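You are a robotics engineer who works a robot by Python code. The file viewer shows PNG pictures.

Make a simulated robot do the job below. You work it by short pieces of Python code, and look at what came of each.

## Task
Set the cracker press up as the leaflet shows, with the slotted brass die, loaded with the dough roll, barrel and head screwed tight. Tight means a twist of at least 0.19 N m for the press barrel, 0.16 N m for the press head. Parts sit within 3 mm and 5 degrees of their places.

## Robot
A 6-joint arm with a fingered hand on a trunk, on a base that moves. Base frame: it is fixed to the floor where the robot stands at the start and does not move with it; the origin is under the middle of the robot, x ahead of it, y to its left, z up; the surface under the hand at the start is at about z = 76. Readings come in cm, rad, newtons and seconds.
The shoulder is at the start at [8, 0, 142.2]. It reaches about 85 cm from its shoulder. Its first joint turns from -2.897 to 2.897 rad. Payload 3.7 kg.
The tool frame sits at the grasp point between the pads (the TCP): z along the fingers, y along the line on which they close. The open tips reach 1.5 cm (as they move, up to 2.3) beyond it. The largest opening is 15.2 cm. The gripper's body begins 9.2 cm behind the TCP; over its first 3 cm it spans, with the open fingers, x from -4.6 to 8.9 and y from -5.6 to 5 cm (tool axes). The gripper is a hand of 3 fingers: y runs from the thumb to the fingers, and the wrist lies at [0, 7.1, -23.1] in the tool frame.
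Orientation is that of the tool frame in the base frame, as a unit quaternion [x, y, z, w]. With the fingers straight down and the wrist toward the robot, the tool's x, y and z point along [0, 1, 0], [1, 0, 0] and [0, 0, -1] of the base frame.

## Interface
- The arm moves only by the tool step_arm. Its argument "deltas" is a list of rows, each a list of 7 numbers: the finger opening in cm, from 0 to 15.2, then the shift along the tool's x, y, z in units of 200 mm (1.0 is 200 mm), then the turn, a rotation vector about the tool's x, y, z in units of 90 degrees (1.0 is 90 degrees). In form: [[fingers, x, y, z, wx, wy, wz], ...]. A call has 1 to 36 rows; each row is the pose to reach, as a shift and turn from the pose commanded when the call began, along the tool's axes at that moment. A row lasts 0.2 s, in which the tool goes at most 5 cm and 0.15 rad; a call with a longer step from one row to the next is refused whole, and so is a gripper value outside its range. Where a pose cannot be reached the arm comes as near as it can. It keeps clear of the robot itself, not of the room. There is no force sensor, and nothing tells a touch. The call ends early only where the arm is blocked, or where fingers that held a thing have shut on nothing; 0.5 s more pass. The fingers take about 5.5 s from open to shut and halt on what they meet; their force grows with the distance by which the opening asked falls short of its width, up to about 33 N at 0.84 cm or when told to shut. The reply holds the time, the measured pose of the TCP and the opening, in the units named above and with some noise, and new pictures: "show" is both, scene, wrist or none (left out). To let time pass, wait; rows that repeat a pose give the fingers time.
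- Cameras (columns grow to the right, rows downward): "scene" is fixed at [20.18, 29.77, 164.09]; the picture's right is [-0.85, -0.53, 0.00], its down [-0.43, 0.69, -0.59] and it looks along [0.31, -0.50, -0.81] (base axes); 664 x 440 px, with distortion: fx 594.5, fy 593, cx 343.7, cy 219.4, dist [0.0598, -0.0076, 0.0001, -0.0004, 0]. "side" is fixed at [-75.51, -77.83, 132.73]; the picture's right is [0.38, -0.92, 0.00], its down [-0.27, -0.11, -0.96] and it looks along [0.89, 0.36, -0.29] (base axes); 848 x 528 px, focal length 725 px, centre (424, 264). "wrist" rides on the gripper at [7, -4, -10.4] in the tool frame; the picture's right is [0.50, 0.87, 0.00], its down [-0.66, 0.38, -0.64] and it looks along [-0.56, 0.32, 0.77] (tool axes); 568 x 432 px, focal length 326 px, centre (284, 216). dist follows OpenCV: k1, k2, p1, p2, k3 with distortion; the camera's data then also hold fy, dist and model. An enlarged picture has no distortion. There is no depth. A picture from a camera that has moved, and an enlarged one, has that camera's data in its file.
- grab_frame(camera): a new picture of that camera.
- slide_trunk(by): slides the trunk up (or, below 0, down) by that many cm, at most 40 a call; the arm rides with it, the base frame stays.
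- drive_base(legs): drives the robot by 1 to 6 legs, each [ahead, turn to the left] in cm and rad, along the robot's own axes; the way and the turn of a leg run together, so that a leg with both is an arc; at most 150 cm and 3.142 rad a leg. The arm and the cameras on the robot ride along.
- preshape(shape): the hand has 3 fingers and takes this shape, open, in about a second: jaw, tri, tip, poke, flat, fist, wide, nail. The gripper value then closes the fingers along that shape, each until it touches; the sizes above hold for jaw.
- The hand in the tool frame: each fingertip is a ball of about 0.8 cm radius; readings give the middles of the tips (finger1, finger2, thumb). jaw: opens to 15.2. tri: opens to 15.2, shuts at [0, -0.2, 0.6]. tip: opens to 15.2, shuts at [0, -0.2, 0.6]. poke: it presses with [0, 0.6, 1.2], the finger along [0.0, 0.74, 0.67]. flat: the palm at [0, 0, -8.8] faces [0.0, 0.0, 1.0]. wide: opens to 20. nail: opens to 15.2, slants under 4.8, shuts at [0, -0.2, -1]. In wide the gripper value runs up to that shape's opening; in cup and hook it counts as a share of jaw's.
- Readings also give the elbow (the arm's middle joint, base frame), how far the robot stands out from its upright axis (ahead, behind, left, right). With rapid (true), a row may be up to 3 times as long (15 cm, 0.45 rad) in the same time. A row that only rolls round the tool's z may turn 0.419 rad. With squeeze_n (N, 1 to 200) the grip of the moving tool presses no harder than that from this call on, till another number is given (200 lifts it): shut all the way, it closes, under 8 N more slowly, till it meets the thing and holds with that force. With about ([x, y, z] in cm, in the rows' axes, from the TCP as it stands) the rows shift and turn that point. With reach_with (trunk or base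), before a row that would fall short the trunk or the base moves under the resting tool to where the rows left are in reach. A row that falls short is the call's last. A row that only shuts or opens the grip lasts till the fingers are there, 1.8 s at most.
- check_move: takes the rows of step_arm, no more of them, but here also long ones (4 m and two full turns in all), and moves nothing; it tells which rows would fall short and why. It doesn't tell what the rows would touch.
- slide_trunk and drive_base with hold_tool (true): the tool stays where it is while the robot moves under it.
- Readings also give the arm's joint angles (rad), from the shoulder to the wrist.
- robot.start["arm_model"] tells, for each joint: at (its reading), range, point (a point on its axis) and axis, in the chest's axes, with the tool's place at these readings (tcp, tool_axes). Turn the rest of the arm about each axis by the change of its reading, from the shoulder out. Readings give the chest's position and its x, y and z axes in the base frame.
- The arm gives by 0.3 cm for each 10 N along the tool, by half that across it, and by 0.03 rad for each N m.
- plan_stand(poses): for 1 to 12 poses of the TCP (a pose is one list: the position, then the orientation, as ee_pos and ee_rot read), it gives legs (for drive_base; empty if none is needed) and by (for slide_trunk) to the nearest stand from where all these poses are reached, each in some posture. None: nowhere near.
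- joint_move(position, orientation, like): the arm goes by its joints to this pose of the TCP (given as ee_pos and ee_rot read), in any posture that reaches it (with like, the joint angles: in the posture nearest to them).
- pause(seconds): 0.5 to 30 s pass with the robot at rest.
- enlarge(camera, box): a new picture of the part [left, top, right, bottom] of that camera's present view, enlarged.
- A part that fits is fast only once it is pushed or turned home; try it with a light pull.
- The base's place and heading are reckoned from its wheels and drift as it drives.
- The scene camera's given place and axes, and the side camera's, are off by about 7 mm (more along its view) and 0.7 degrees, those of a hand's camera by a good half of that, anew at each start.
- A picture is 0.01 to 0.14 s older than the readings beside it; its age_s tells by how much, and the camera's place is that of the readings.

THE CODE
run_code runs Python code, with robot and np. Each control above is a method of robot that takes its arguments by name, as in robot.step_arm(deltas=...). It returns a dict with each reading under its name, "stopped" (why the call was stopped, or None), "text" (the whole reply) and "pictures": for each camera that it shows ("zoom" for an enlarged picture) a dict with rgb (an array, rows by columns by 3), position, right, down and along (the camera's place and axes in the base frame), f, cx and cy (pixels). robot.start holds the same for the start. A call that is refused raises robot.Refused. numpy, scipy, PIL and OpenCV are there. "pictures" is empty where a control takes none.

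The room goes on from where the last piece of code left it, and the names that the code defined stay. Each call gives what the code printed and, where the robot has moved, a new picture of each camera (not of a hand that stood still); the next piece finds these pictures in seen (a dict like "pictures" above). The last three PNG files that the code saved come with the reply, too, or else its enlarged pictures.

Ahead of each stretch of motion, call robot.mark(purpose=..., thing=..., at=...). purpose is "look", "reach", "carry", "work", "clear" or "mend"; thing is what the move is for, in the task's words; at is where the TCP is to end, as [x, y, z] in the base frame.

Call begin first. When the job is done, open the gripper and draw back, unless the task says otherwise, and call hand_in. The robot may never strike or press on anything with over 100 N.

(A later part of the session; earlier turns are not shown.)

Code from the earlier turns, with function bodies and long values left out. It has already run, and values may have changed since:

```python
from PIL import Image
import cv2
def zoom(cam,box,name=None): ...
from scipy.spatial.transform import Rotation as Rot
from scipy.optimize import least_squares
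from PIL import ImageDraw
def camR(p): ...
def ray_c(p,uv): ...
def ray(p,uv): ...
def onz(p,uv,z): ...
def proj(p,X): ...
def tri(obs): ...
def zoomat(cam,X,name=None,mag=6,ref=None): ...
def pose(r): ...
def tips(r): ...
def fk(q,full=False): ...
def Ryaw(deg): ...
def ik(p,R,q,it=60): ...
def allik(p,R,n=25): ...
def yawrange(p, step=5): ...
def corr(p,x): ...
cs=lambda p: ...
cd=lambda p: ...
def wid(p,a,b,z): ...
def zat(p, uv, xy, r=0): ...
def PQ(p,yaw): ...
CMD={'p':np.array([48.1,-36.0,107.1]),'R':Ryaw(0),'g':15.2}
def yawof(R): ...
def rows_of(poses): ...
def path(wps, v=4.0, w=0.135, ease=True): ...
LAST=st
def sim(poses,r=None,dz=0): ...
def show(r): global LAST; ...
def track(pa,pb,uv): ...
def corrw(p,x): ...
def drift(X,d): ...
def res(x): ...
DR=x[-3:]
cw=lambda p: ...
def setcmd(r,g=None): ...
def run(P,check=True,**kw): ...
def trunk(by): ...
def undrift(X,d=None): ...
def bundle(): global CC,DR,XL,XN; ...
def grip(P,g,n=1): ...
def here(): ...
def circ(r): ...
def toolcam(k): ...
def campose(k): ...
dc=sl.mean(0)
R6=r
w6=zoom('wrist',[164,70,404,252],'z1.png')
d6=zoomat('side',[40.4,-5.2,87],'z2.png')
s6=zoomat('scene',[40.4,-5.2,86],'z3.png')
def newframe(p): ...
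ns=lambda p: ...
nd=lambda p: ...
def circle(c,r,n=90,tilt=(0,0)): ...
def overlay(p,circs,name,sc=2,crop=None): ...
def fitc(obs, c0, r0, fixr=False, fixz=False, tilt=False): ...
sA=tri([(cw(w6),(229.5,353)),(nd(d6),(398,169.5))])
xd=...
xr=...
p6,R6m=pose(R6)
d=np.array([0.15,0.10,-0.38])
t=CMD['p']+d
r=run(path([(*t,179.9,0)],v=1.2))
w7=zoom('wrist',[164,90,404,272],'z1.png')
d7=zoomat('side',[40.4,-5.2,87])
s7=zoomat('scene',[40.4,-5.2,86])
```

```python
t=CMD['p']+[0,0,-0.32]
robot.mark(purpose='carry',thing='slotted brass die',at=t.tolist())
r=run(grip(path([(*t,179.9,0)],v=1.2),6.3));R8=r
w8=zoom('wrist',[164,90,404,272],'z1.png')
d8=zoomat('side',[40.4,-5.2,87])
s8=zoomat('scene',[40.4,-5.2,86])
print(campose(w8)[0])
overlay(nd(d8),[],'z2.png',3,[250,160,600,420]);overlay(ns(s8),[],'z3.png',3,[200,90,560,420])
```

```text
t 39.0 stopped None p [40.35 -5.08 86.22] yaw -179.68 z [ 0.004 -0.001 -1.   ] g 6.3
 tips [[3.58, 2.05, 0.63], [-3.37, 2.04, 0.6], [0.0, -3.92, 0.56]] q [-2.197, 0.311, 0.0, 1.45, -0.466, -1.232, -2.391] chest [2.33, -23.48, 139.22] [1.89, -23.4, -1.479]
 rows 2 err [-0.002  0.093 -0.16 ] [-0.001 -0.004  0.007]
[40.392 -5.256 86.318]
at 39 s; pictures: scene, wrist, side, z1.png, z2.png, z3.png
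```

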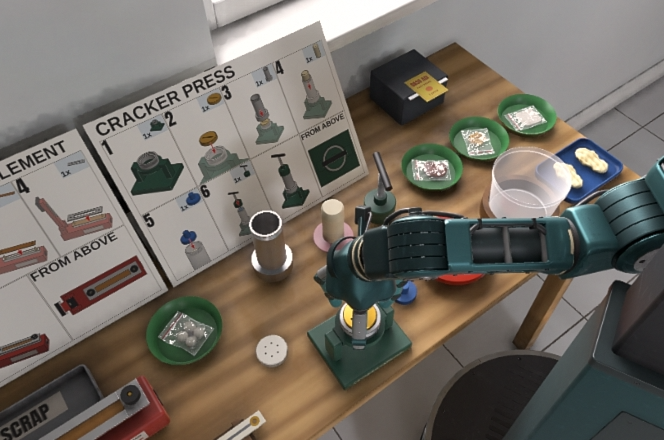

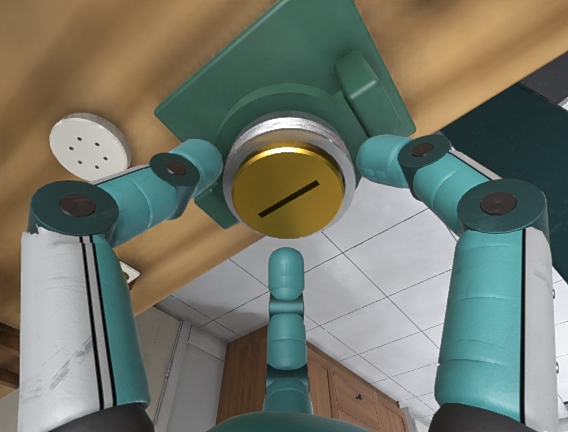

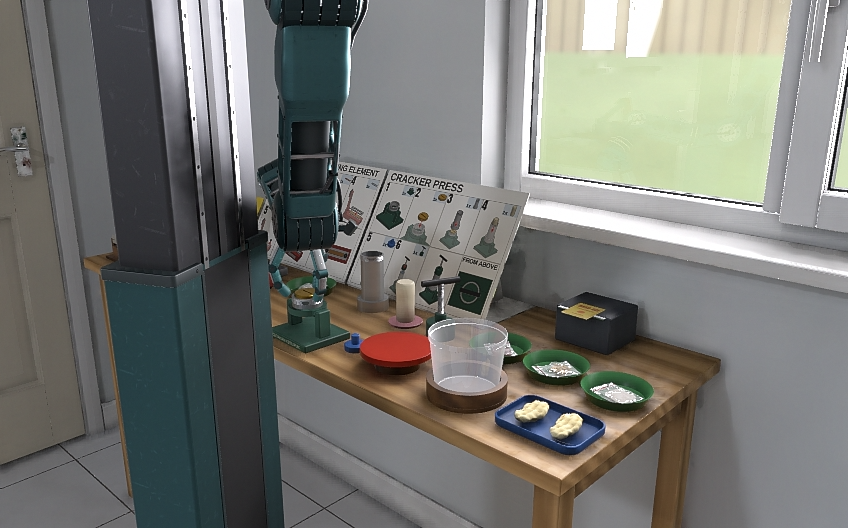

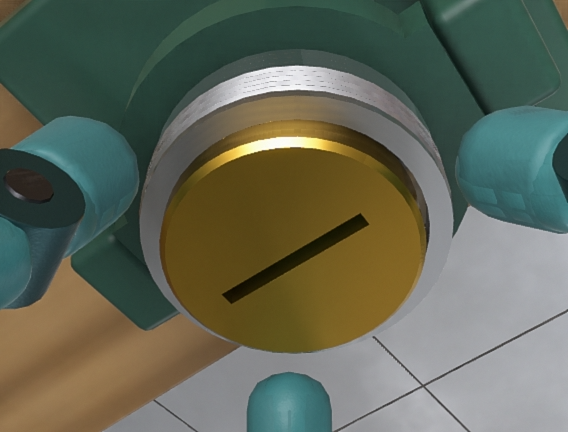

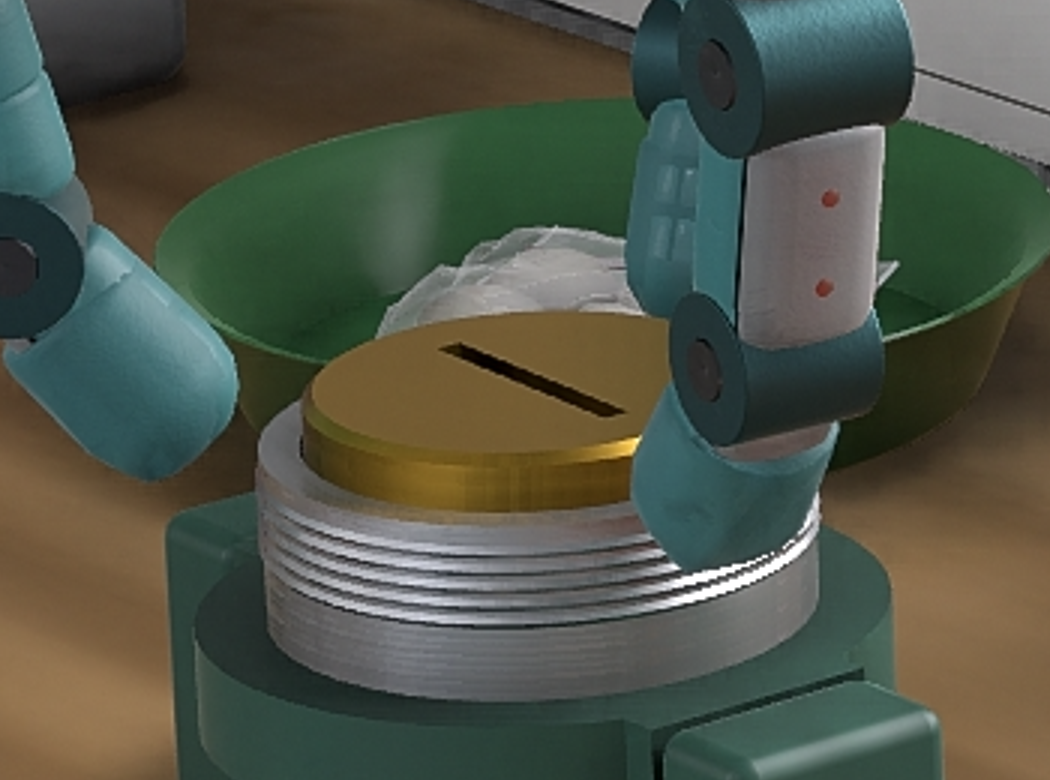

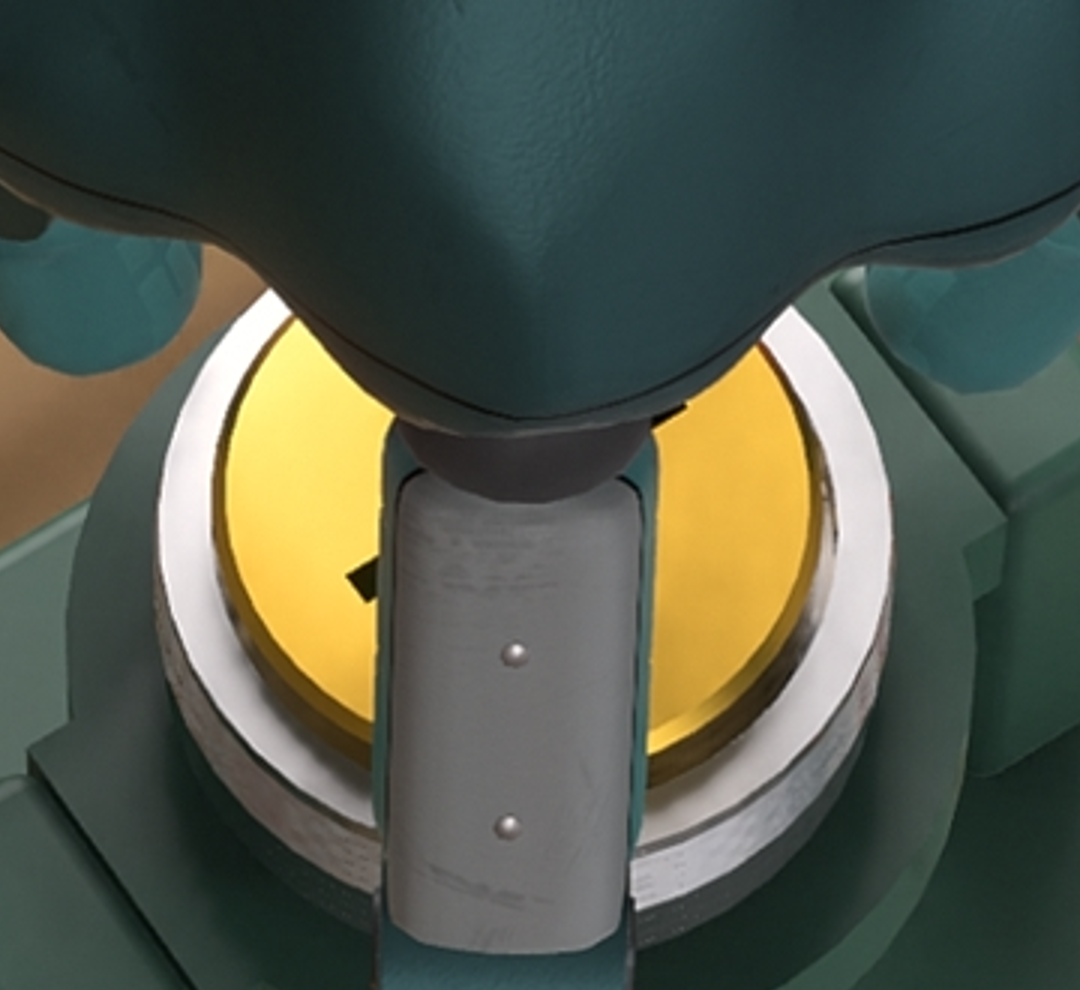

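```python
e1=tri([(cw(w8),(226,299)),(nd(d8),(400,275.7))]);e2=tri([(cw(w8),(365,218.5)),(nd(d8),(455,297.7))]);print(e1,e2,np.degrees(np.arctan2(*(e1[0]-e2[0])[[1,0]])))
def sweep(p,cz,yaws):
    c=np.array(LAST['chest position']);c[2]=cz;Rc=np.array(LAST['chest axes']).T;q=np.array([-2.2,.3,0,1.5,-.3,-1.2,-2.7]);okl=[]
    for y in yaws:
        q2,ok=ik(Rc.T@(np.array(p)-c),Rc.T@Ryaw(y),q)
        if ok and q2[3]>0.45: q=q2;okl.append(y)
    return okl
for z in(91,93.5,97,103,106):
    for cz in(139,143,147.5):
        o=sweep([40.45,-5.35,z],cz,range(215,60,-5));print(z,cz,o[0],o[-1],len(o)==(o[0]-o[-1])//5+1)
robot.mark(purpose='reach',thing='press barrel',at=[60.66,-9.63,85.1])
p=CMD['p']
P=path([(p[0]+.3,p[1],90.5,180,6.8),(50,-7.4,95,180,7.6),(60.66,-9.63,95.2,180,7.6)],v=4)
r=run(P);R9=r
w9=zoom('wrist',[164,30,404,212],'z1.png')
d9=zoomat('side',[60.6,-9.6,90],'z2.png')
s9=zoomat('scene',[40.4,-5.2,86],'z3.png')
print(campose(w9)[0],proj(cw(w9),XN['barrel']))
```

```text
(array([41.102, -3.872, 85.705]), [0.02, 0.02]) (array([39.804, -6.763, 85.733]), [0.0, 0.0]) 65.8170986030662
91 139 205 110 True
91 143 205 85 True
91 147.5 205 90 True
93.5 139 205 115 True
93.5 143 205 105 True
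93.5 147.5 205 65 True
97 139 205 125 True
97 143 205 115 True
97 147.5 205 100 True
103 139 205 145 True
103 143 205 130 True
103 147.5 205 120 True
106 139 200 150 True
106 143 205 140 True
106 147.5 205 130 True
t 41.3 stopped None p [60.65 -9.66 95.17] yaw -179.68 z [ 0.003  0.    -1.   ] g 7.57
 tips [[3.94, 2.34, 0.61], [-3.99, 2.36, 0.57], [-0.03, -4.58, 0.63]] q [-1.887, 0.894, 0.0, 0.723, -0.311, -0.979, -2.648] chest [2.34, -23.49, 139.22] [1.9, -23.4, -1.479]
 rows 9 err [-0.01 -0.03 -0.03] [-0.    -0.003  0.006]
[60.669 -9.683 95.122] [289.422 260.242]
at 41 s; pictures: scene, wrist, side, z1.png, z2.png, z3.png
```

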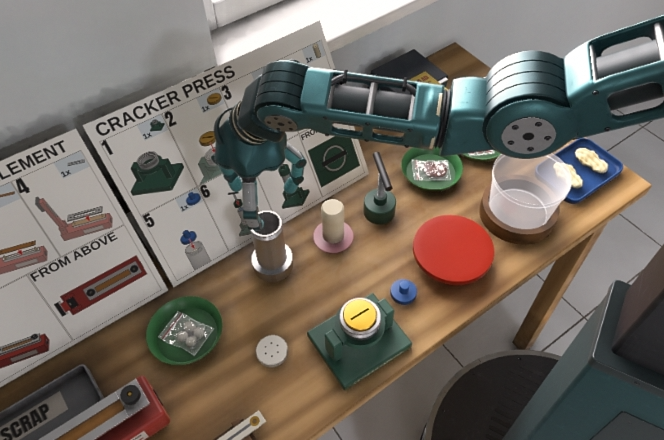

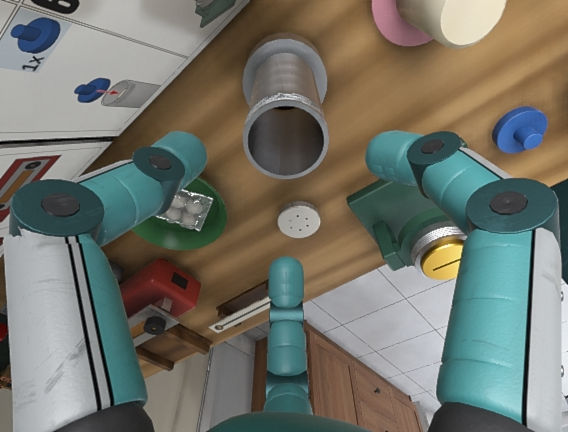

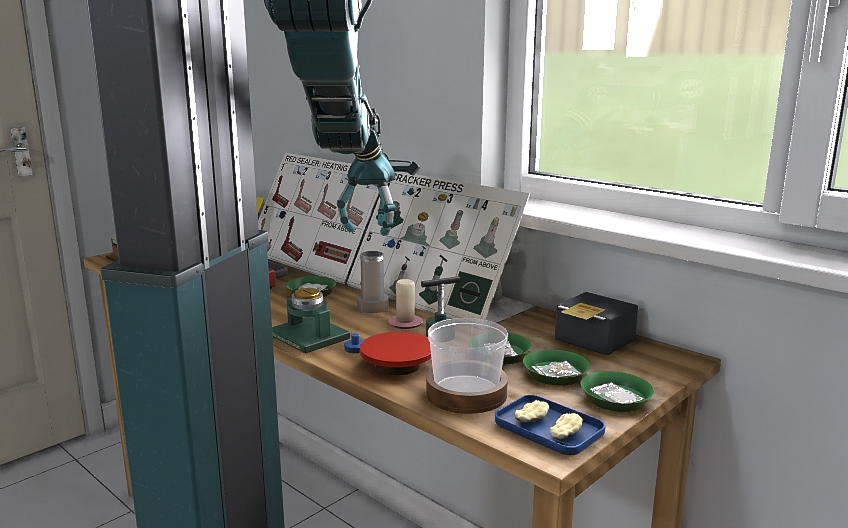

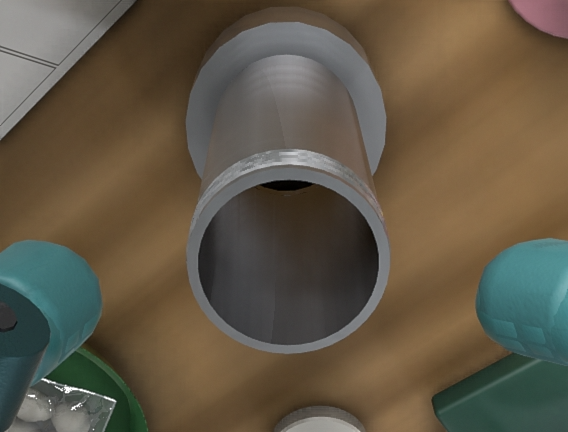

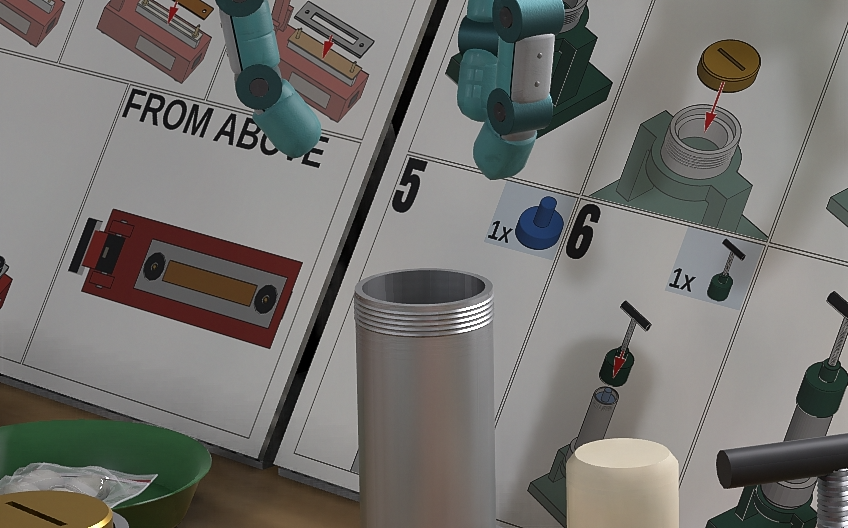

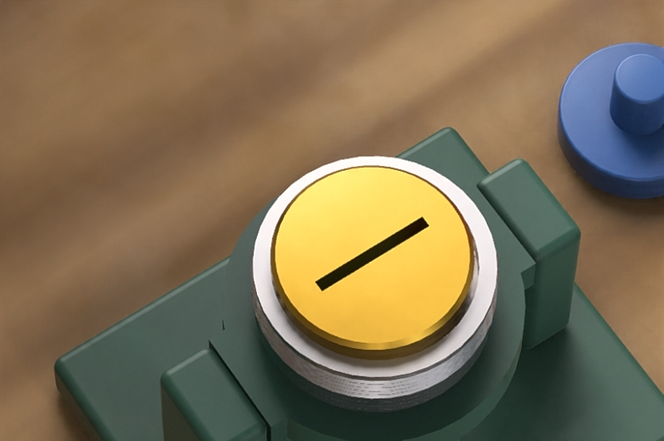

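```python
xb=fitc([(cw(w9),[(198,260),(379,260),(288,180),(288,344)]),(nd(d9),[(362,287),(487,286),(424,271),(424,304)])],XN['barrel'],2.25)
r=trunk(-10)
r=run(grip(here(),0)[1:],squeeze_n=14);circ(r);R10=r
w10=zoom('wrist',[134,60,434,360],'z1.png')
d10=zoomat('side',[60.6,-9.6,83],'z2.png')
print(campose(w10)[0])
```

```text
fit [60.612 -9.521 88.601  2.229 -0.     0.   ] rms 1.86
t 43.1 stopped None p [60.68 -9.69 85.2 ] yaw -179.68 z [ 0.004 -0.001 -1.   ] g 7.57
 tips [[3.94, 2.34, 0.61], [-3.99, 2.36, 0.57], [-0.03, -4.58, 0.63]] q [-1.888, 0.894, 0.0, 0.723, -0.312, -0.979, -2.648] chest [2.26, -23.54, 129.17] [1.89, -23.4, -1.479]
 err [ 0.02 -0.06  0.  ]
t 45.1 stopped None p [60.75 -9.61 85.16] yaw -179.68 z [ 0.004 -0.001 -1.   ] g 4.46
 tips [[2.58, 1.53, 0.51], [-2.79, 1.56, 0.64], [0.0, -2.8, 0.65]] q [-1.888, 0.894, 0.0, 0.721, -0.312, -0.976, -2.648] chest [2.3, -23.54, 129.18] [1.89, -23.4, -1.479]
 rows 1 err [ 0.09  0.02 -0.04] [-0.001 -0.004  0.006]
 tip circle centre (tool) [-0.113  0.201  0.6  ] r 3.00 base [60.551 -9.499 84.559]
[60.56  -9.702 85.122]
at 45 s; pictures: scene, wrist, side, z1.png, z2.png
```

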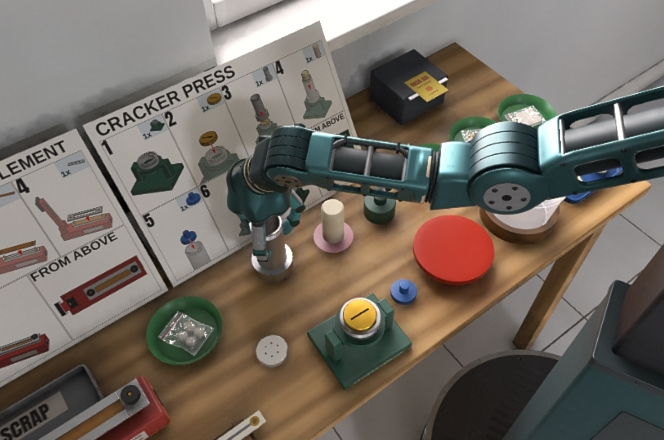

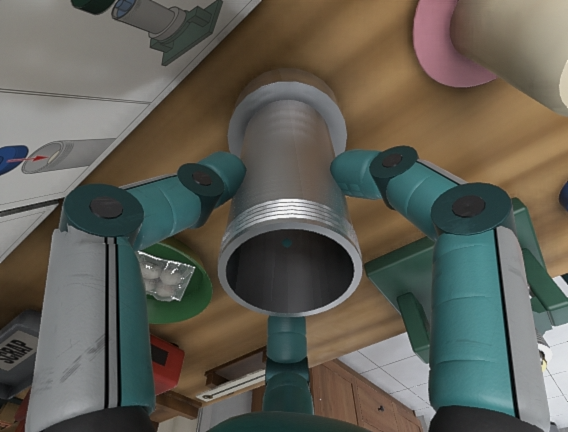

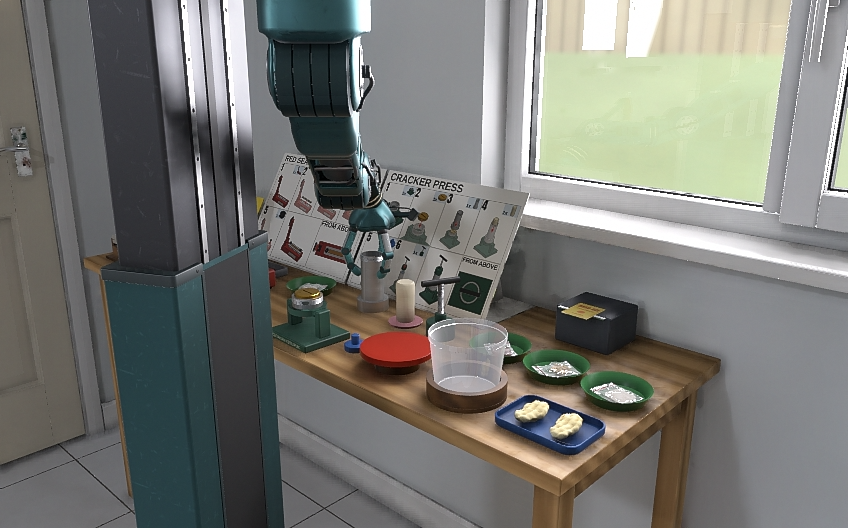

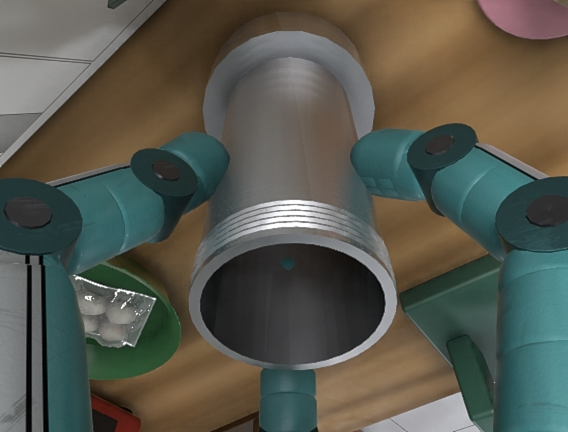

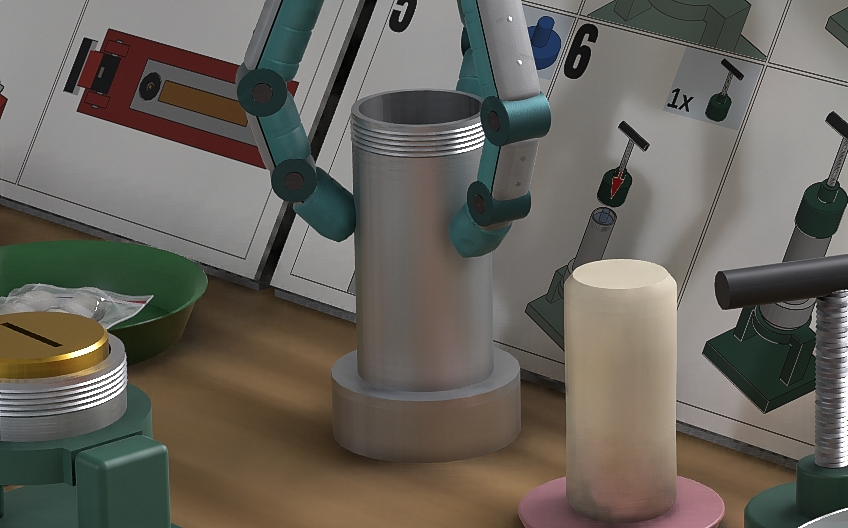

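```python
RC=np.array([40.38,-5.35,0])
bc=np.array([-0.11,0.15,0])
t=RC-Ryaw(203)@bc
robot.mark(purpose='carry',thing='press barrel',at=[float(t[0]),float(t[1]),93.6])
r=trunk(18);circ(r)
r=run(path([(44,-6,99.5,199,0),(t[0],t[1],95.7,203,0)],v=3.5));circ(r);R11=r
w11=zoom('wrist',[134,60,434,360],'z1.png')
d11=zoomat('side',[40.4,-5.3,90.5],'z2.png',5)
s11=zoomat('scene',[40.4,-5.2,86],'z3.png')
print(campose(w11)[0])
```

```text
t 47.8 stopped None p [ 60.84  -9.73 103.05] yaw -179.68 z [ 0.004 -0.001 -1.   ] g 4.41
 tips [[2.58, 1.53, 0.51], [-2.79, 1.56, 0.64], [0.0, -2.8, 0.65]] q [-1.887, 0.888, 0.0, 0.726, -0.312, -0.977, -2.648] chest [2.27, -23.54, 147.16] [1.89, -23.4, -1.479]
 err [ 0.18 -0.1  -0.15]
 tip circle centre (tool) [-0.113  0.201  0.6  ] r 3.00 base [ 60.641  -9.619 102.449]
t 50.2 stopped None p [40.4  -5.34 95.63] yaw -157.00 z [ 0.006  0.001 -1.   ] g 4.44
 tips [[2.58, 1.53, 0.51], [-2.79, 1.56, 0.64], [0.0, -2.8, 0.65]] q [-2.128, 0.272, 0.0, 1.56, -0.175, -1.15, -2.882] chest [2.26, -23.43, 147.16] [1.9, -23.4, -1.479]
 rows 9 err [-0.161  0.053 -0.07 ] [ 0.001 -0.006  0.   ]
 tip circle centre (tool) [-0.113  0.201  0.6  ] r 3.00 base [40.175 -5.314 95.029]
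[40.573 -5.322 95.582]
at 50 s; pictures: scene, wrist, side, z1.png, z2.png, z3.png
```

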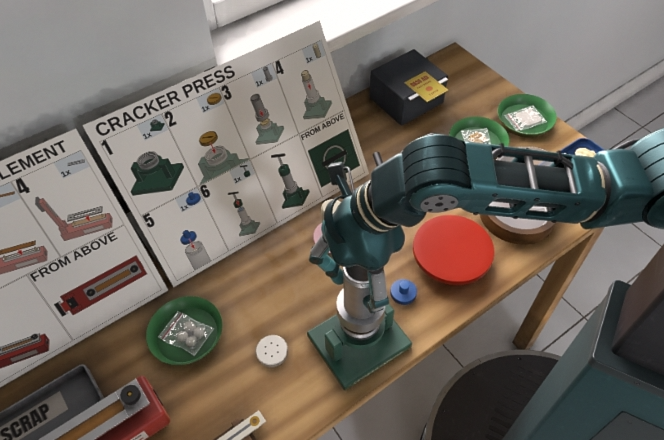

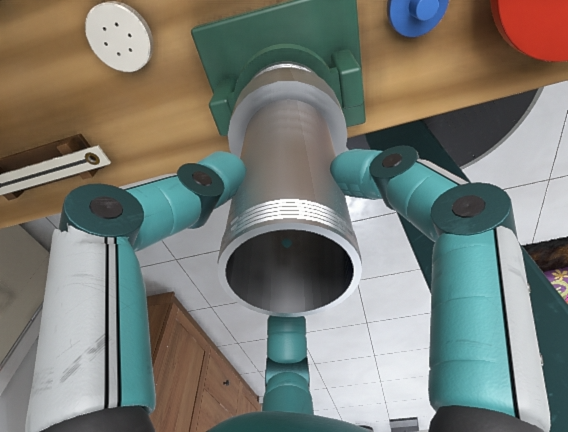

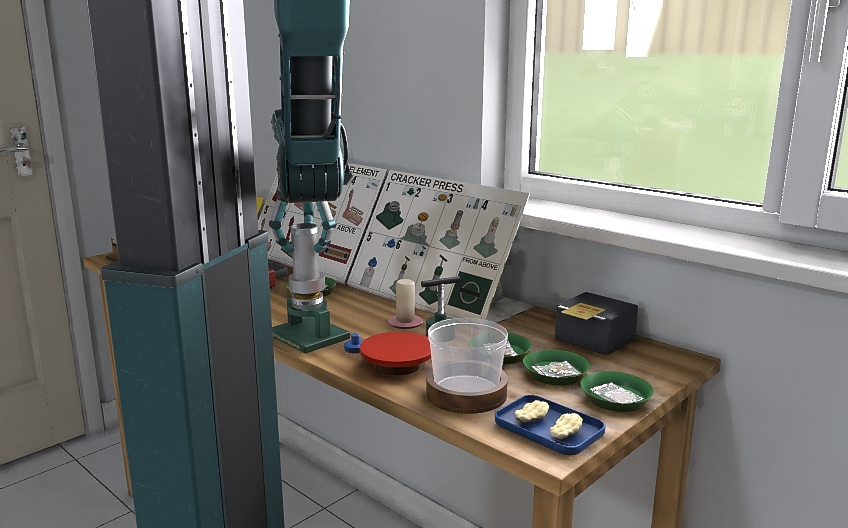

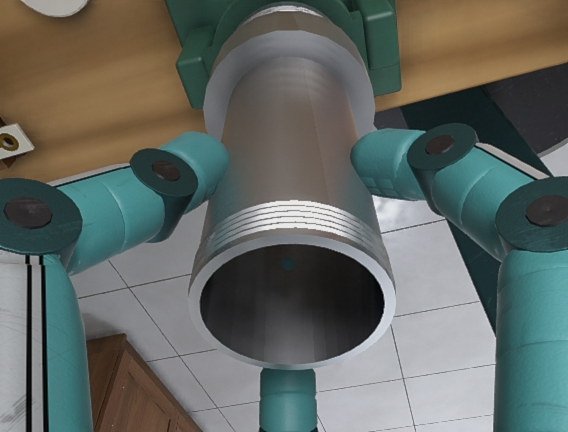

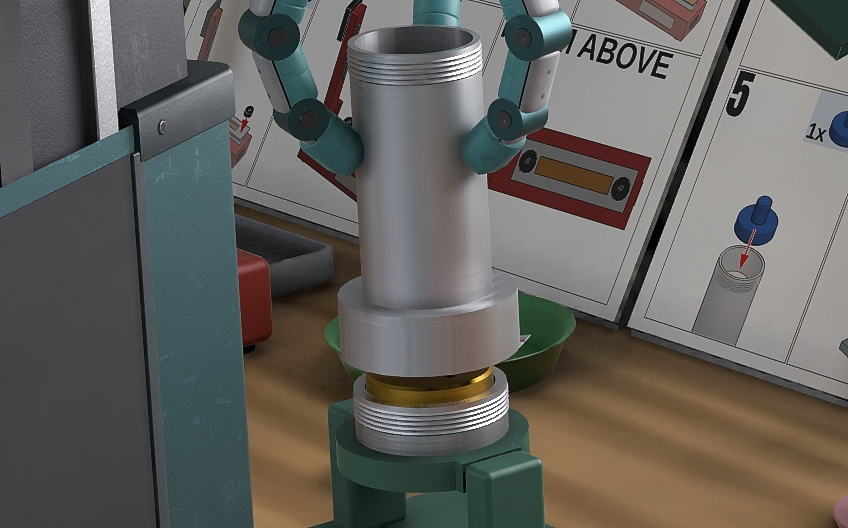

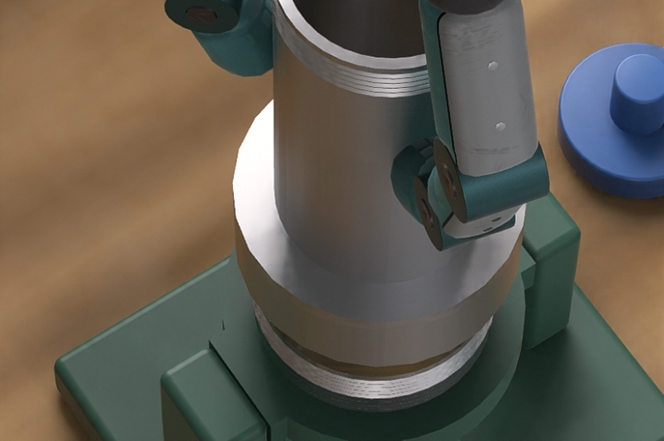

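```python
def azim(p,l,r):
    o,d=ray(p,[l,r]);return o,np.mean(np.arctan2(d[:,1],d[:,0]))
def axis2(a,b):
    (o1,a1),(o2,a2)=a,b
    u=np.array([np.cos(a1),np.sin(a1)]);v=np.array([np.cos(a2),np.sin(a2)])
    s=np.linalg.solve(np.c_[u,-v],o2[:2]-o1[:2]);return o1[:2]+s[0]*u
AXR=axis2(azim(ns(s6),(252,267),(497,265)),azim(nd(d6),(335,308),(522,304)));print('ring',AXR)
print('collar',axis2(azim(ns(s11),(233,188),(527,184)),azim(nd(d11),(338,300),(518,294)))-AXR)
print('collar low',axis2(azim(ns(s11),(256,308),(497,308)),azim(nd(d11),(341,354),(520.5,348)))-AXR)
print('top',axis2(azim(ns(s11),(233,188),(527,184)),azim(nd(d11),(347,43),(481,40)))-AXR)
print('collar bottom z',zat(nd(d11),(431,377),AXR,3.47),'top',zat(nd(d11),(414,41.5),AXR,0))
overlay(ns(s11),[circle([*AXR,88.95],3.5),circle([*AXR,86.55],3.5)],'z1.png',2)
```

```text
ring [40.472 -5.337]
collar [ 0.006 -0.085]
collar low [-0.044 -0.125]
top [-0.033 -0.015]
collar bottom z 86.51 top 98.97
at 50 s; pictures: z1.png
```

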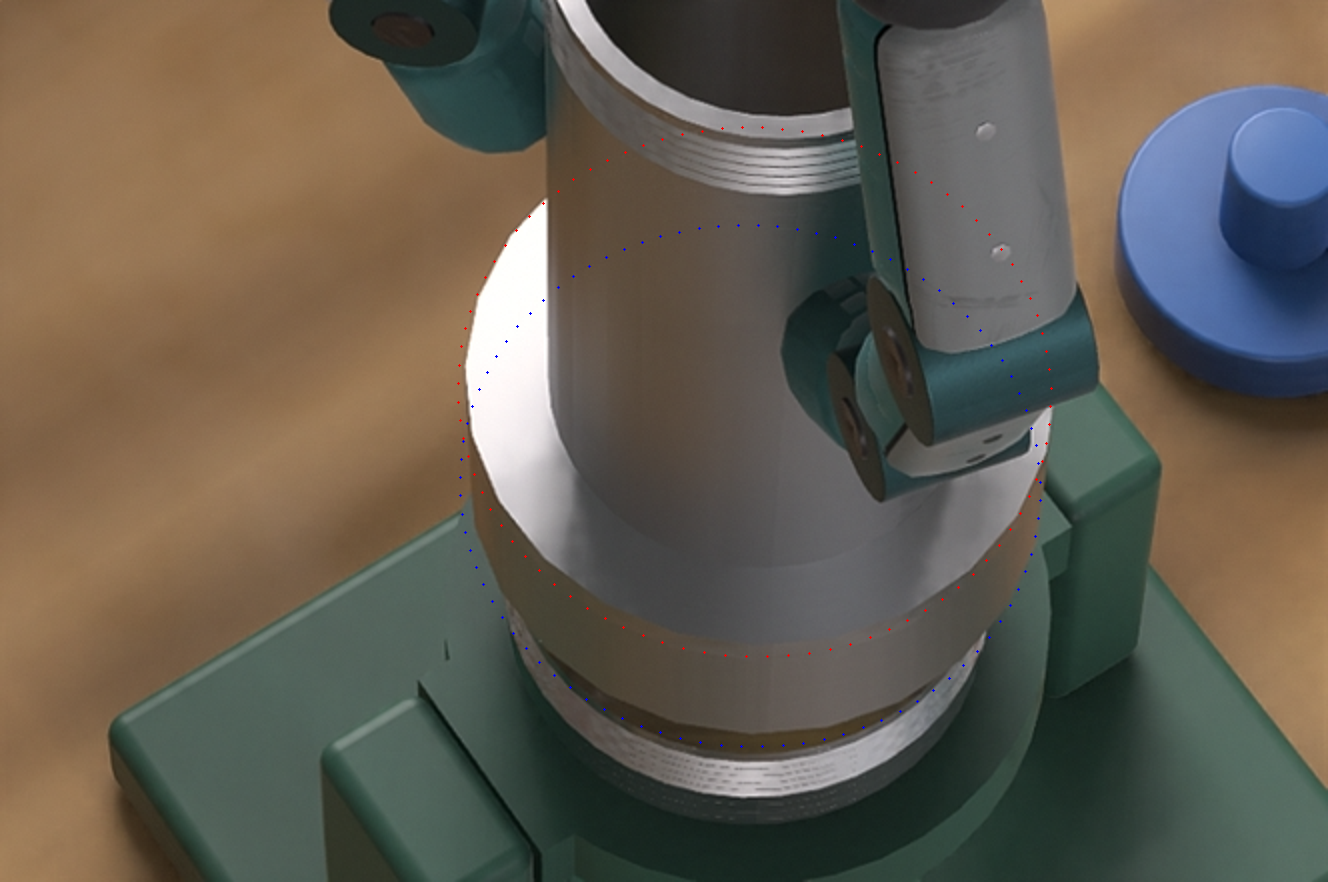

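```python
t=CMD['p']+[0.02,0.09,-2.5]
robot.mark(purpose='carry',thing='press barrel',at=t.tolist())
r=run(path([(t[0],t[1],t[2]+1.5,203,0),(*t,203,0)],v=0.7));circ(r)
def look(tag=''):
    global wz,dz_,sz
    wz=zoom('wrist',[134,60,434,360],'z1.png')
    dz_=zoomat('side',[40.4,-5.3,90.5],'z2.png',5)
    sz=zoomat('scene',[40.4,-5.2,86],'z3.png')
    p,R=campose(wz);print(' cam pose',p,'%.2f'%yawof(R),R[:,2])
look()
```

```text
t 52.0 stopped None p [40.6  -5.29 93.06] yaw -157.00 z [ 0.006  0.001 -1.   ] g 4.44
 tips [[2.58, 1.53, 0.51], [-2.79, 1.56, 0.64], [0.0, -2.8, 0.65]] q [-2.128, 0.269, 0.0, 1.47, -0.182, -1.059, -2.862] chest [2.08, -23.57, 147.22] [1.9, -23.4, -1.479]
 rows 6 err [ 0.019  0.013 -0.14 ] [ 0.001 -0.006  0.   ]
 tip circle centre (tool) [-0.113  0.201  0.6  ] r 3.00 base [40.375 -5.264 92.459]
 cam pose [40.62  -5.39  93.114] -156.98 [ 0.004  0.001 -1.   ]
at 52 s; pictures: scene, wrist, side, z1.png, z2.png, z3.png
```

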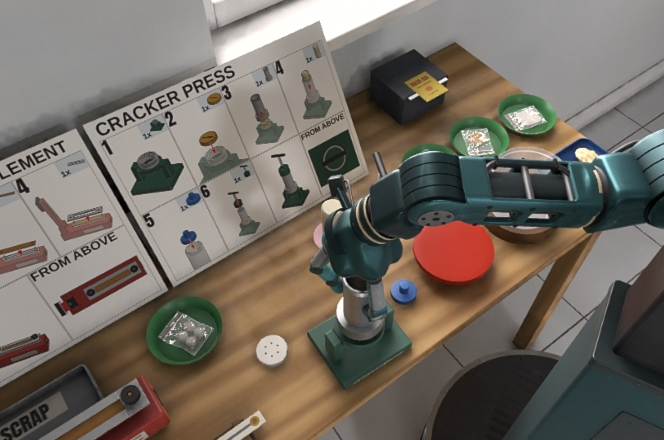

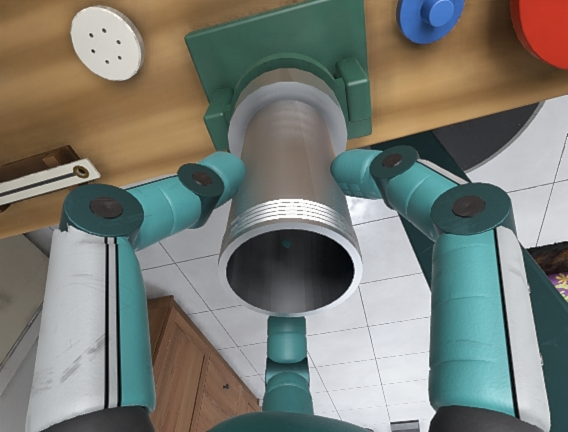

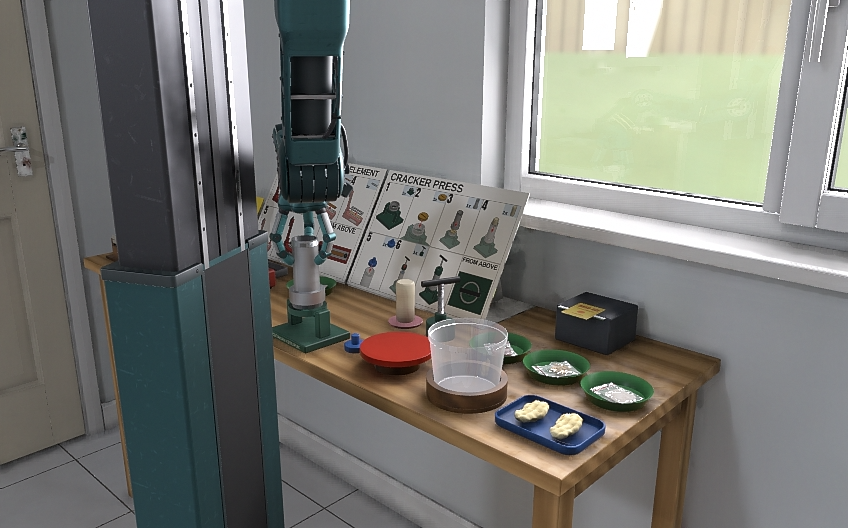

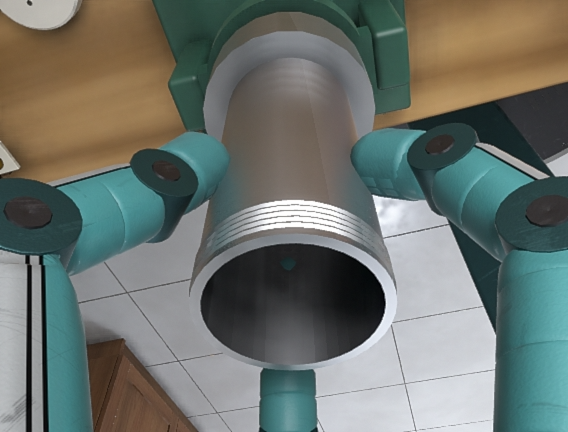

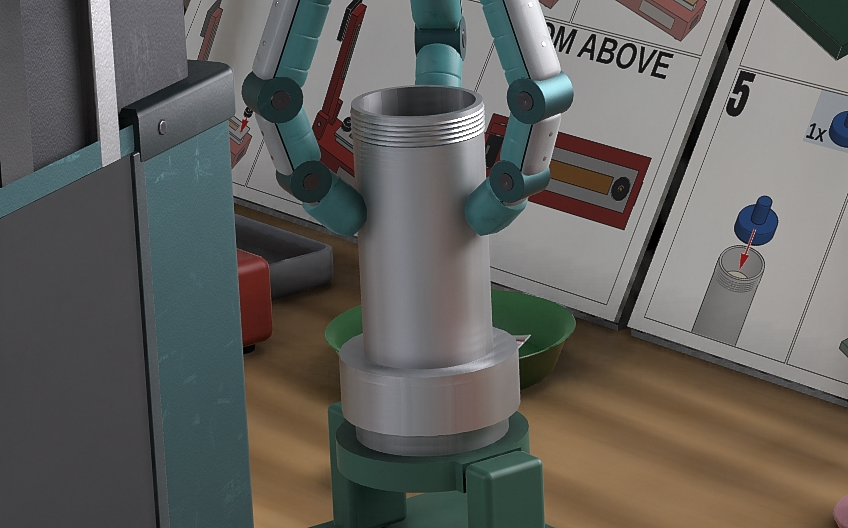

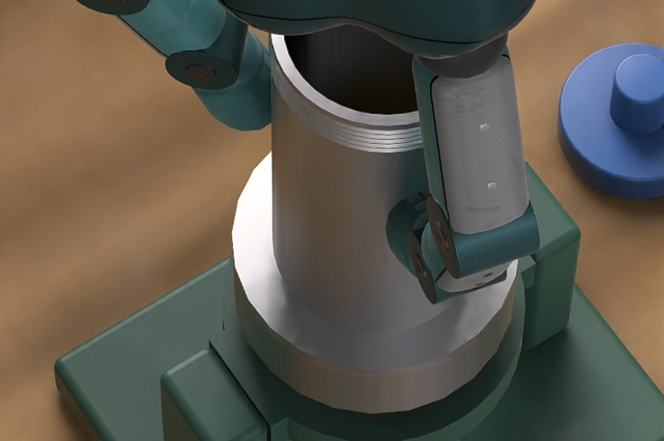

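```python
d12=dz_;w12=wz;s12=sz
def gray(p): return cv2.cvtColor(p['rgb'],cv2.COLOR_RGB2GRAY).astype(np.float32)
def shift(pa,pb,box,m=25):
    l,t,r_,b_=box;A=gray(pa)[t:b_,l:r_];t0=max(t-m,0);l0=max(l-m,0);B=gray(pb)[t0:b_+m,l0:r_+m]
    M=cv2.matchTemplate(B,A,cv2.TM_CCOEFF_NORMED);j,i=np.unravel_index(M.argmax(),M.shape)
    f=lambda a,b,c:0.5*(a-c)/(a-2*b+c)
    dx=f(*M[j,i-1:i+2]) if 0<i<M.shape[1]-1 else 0;dy=f(*M[j-1:j+2,i]) if 0<j<M.shape[0]-1 else 0
    return np.array([l0+i+dx-l,t0+j+dy-t,M.max()])
t=CMD['p']+[0,0,-0.4]
robot.mark(purpose='work',thing='press barrel',at=t.tolist())
r=run(path([(*t,203,0)],v=0.5));circ(r)
look()
print('barrel top px',shift(d12,dz_,(356,88,482,150)),'stand',shift(s12,sz,(40,300,230,420)),'in hand',shift(w12,wz,(210,195,380,260)))
```

```text
t 53.0 stopped None p [40.47 -5.19 93.02] yaw -157.00 z [ 0.007  0.003 -1.   ] g 4.47
 tips [[2.58, 1.53, 0.51], [-2.82, 1.58, 0.49], [0.0, -2.8, 0.65]] q [-2.128, 0.269, 0.0, 1.466, -0.182, -1.052, -2.861] chest [2.07, -23.69, 147.18] [1.9, -23.4, -1.479]
 rows 3 err [-0.111  0.113  0.22 ] [ 0.003 -0.007  0.   ]
 tip circle centre (tool) [-0.132  0.213  0.55 ] r 3.02 base [40.226 -5.15  92.468]
 cam pose [40.583 -5.508 93.005] -157.07 [ 0.005  0.003 -1.   ]
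barrel top px [0.018 0.009 0.997] stand [-0.023  0.006  0.998] in hand [-0.252  1.365  0.963]
at 53 s; pictures: scene, wrist, side, z1.png, z2.png, z3.png
```

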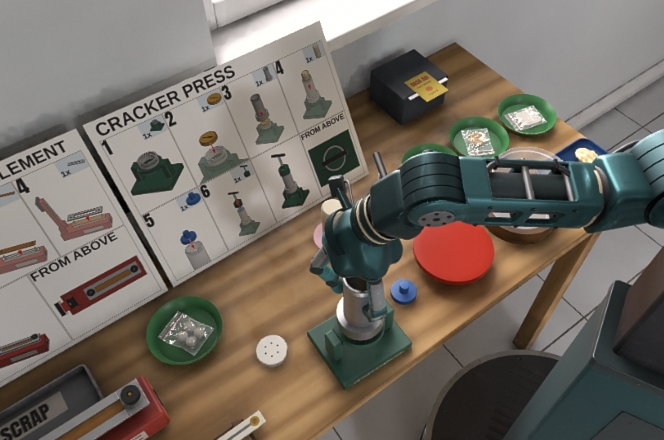

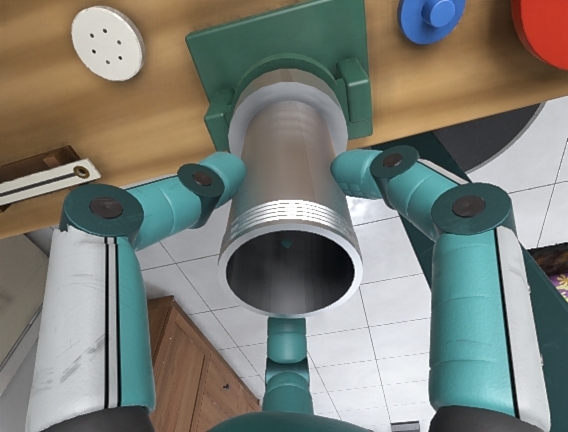

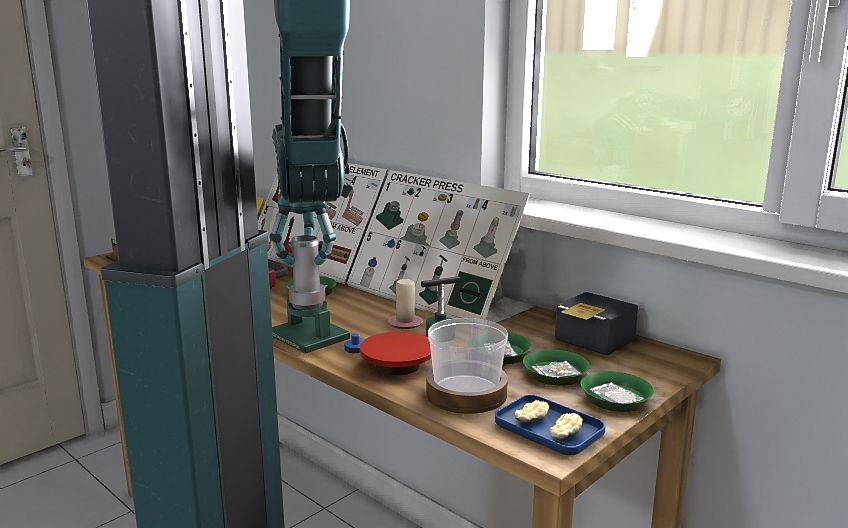

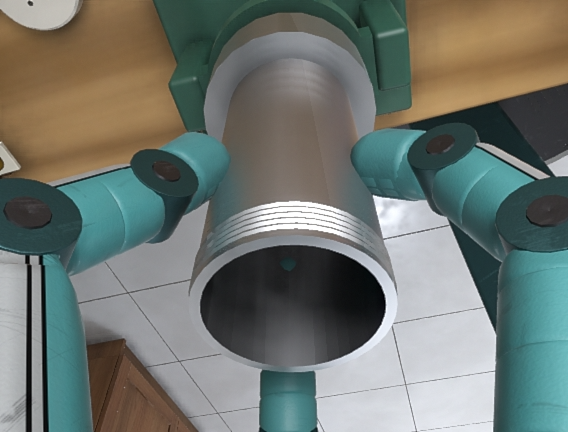

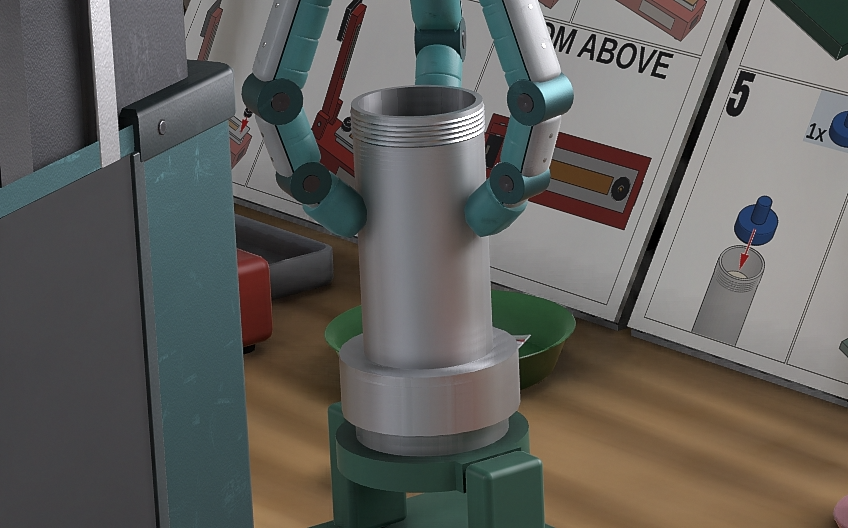

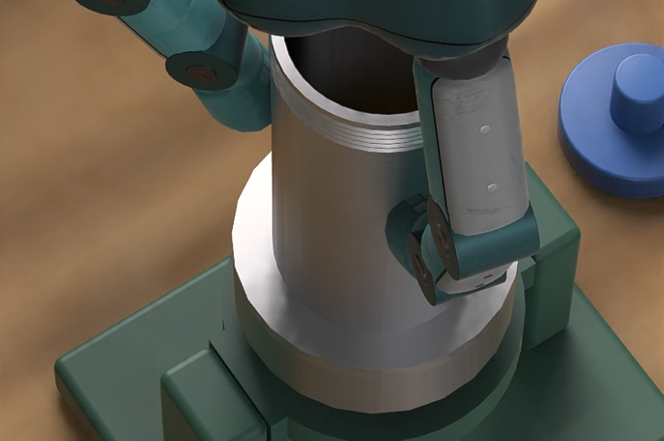

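```python
bc=np.array([-0.11,0.17,0])
AXC=CMD['p']+CMD['R']@bc;print(AXC)
def screw(y1,z1,bc,ax,w=0.14,g=0):
    y0=yawof(CMD['R'])%360;z0=CMD['p'][2]
    P=path([(*CMD['p'][:2],z0,y1,g)],w=w)
    out=[]
    for p,R,_ in P:
        u=(yawof(R)%360-y0)/(y1-y0);q=np.array(ax,float)-R@bc;q[2]=z0+u*(z1-z0);out.append((q,R,g))
    return out
robot.mark(purpose='work',thing='press barrel',at=[40.4,-5.3,92.8])
r=run(screw(150,92.85,bc,AXC));circ(r)
look()
print('barrel top px',shift(d12,dz_,(385,330,490,440)),'stand',shift(s12,sz,(40,300,230,420)),'in hand',shift(w12,wz,(210,195,380,260)))
```

```text
[40.382 -5.268 92.8  ]
t 55.4 stopped None p [40.47 -5.37 93.01] yaw 150.26 z [ 0.005 -0.001 -1.   ] g 4.53
 tips [[2.58, 1.53, 0.51], [-2.67, 1.65, 0.5], [0.0, -2.8, 0.65]] q [-2.238, 0.405, 0.0, 1.253, -0.672, -1.45, -1.852] chest [2.1, -23.68, 147.18] [1.89, -23.4, -1.479]
 rows 9 err [-0.004  0.078  0.16 ] [-0.001 -0.005  0.004]
 tip circle centre (tool) [-0.077  0.18   0.553] r 2.98 base [40.355 -5.215 92.456]
 cam pose [40.465 -5.53  93.055] 150.28 [ 0.005  0.    -1.   ]
barrel top px [-0.728  0.942  0.985] stand [-0.051  0.017  0.997] in hand [-0.54   1.339  0.653]
at 55 s; pictures: scene, wrist, side, z1.png, z2.png, z3.png
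```

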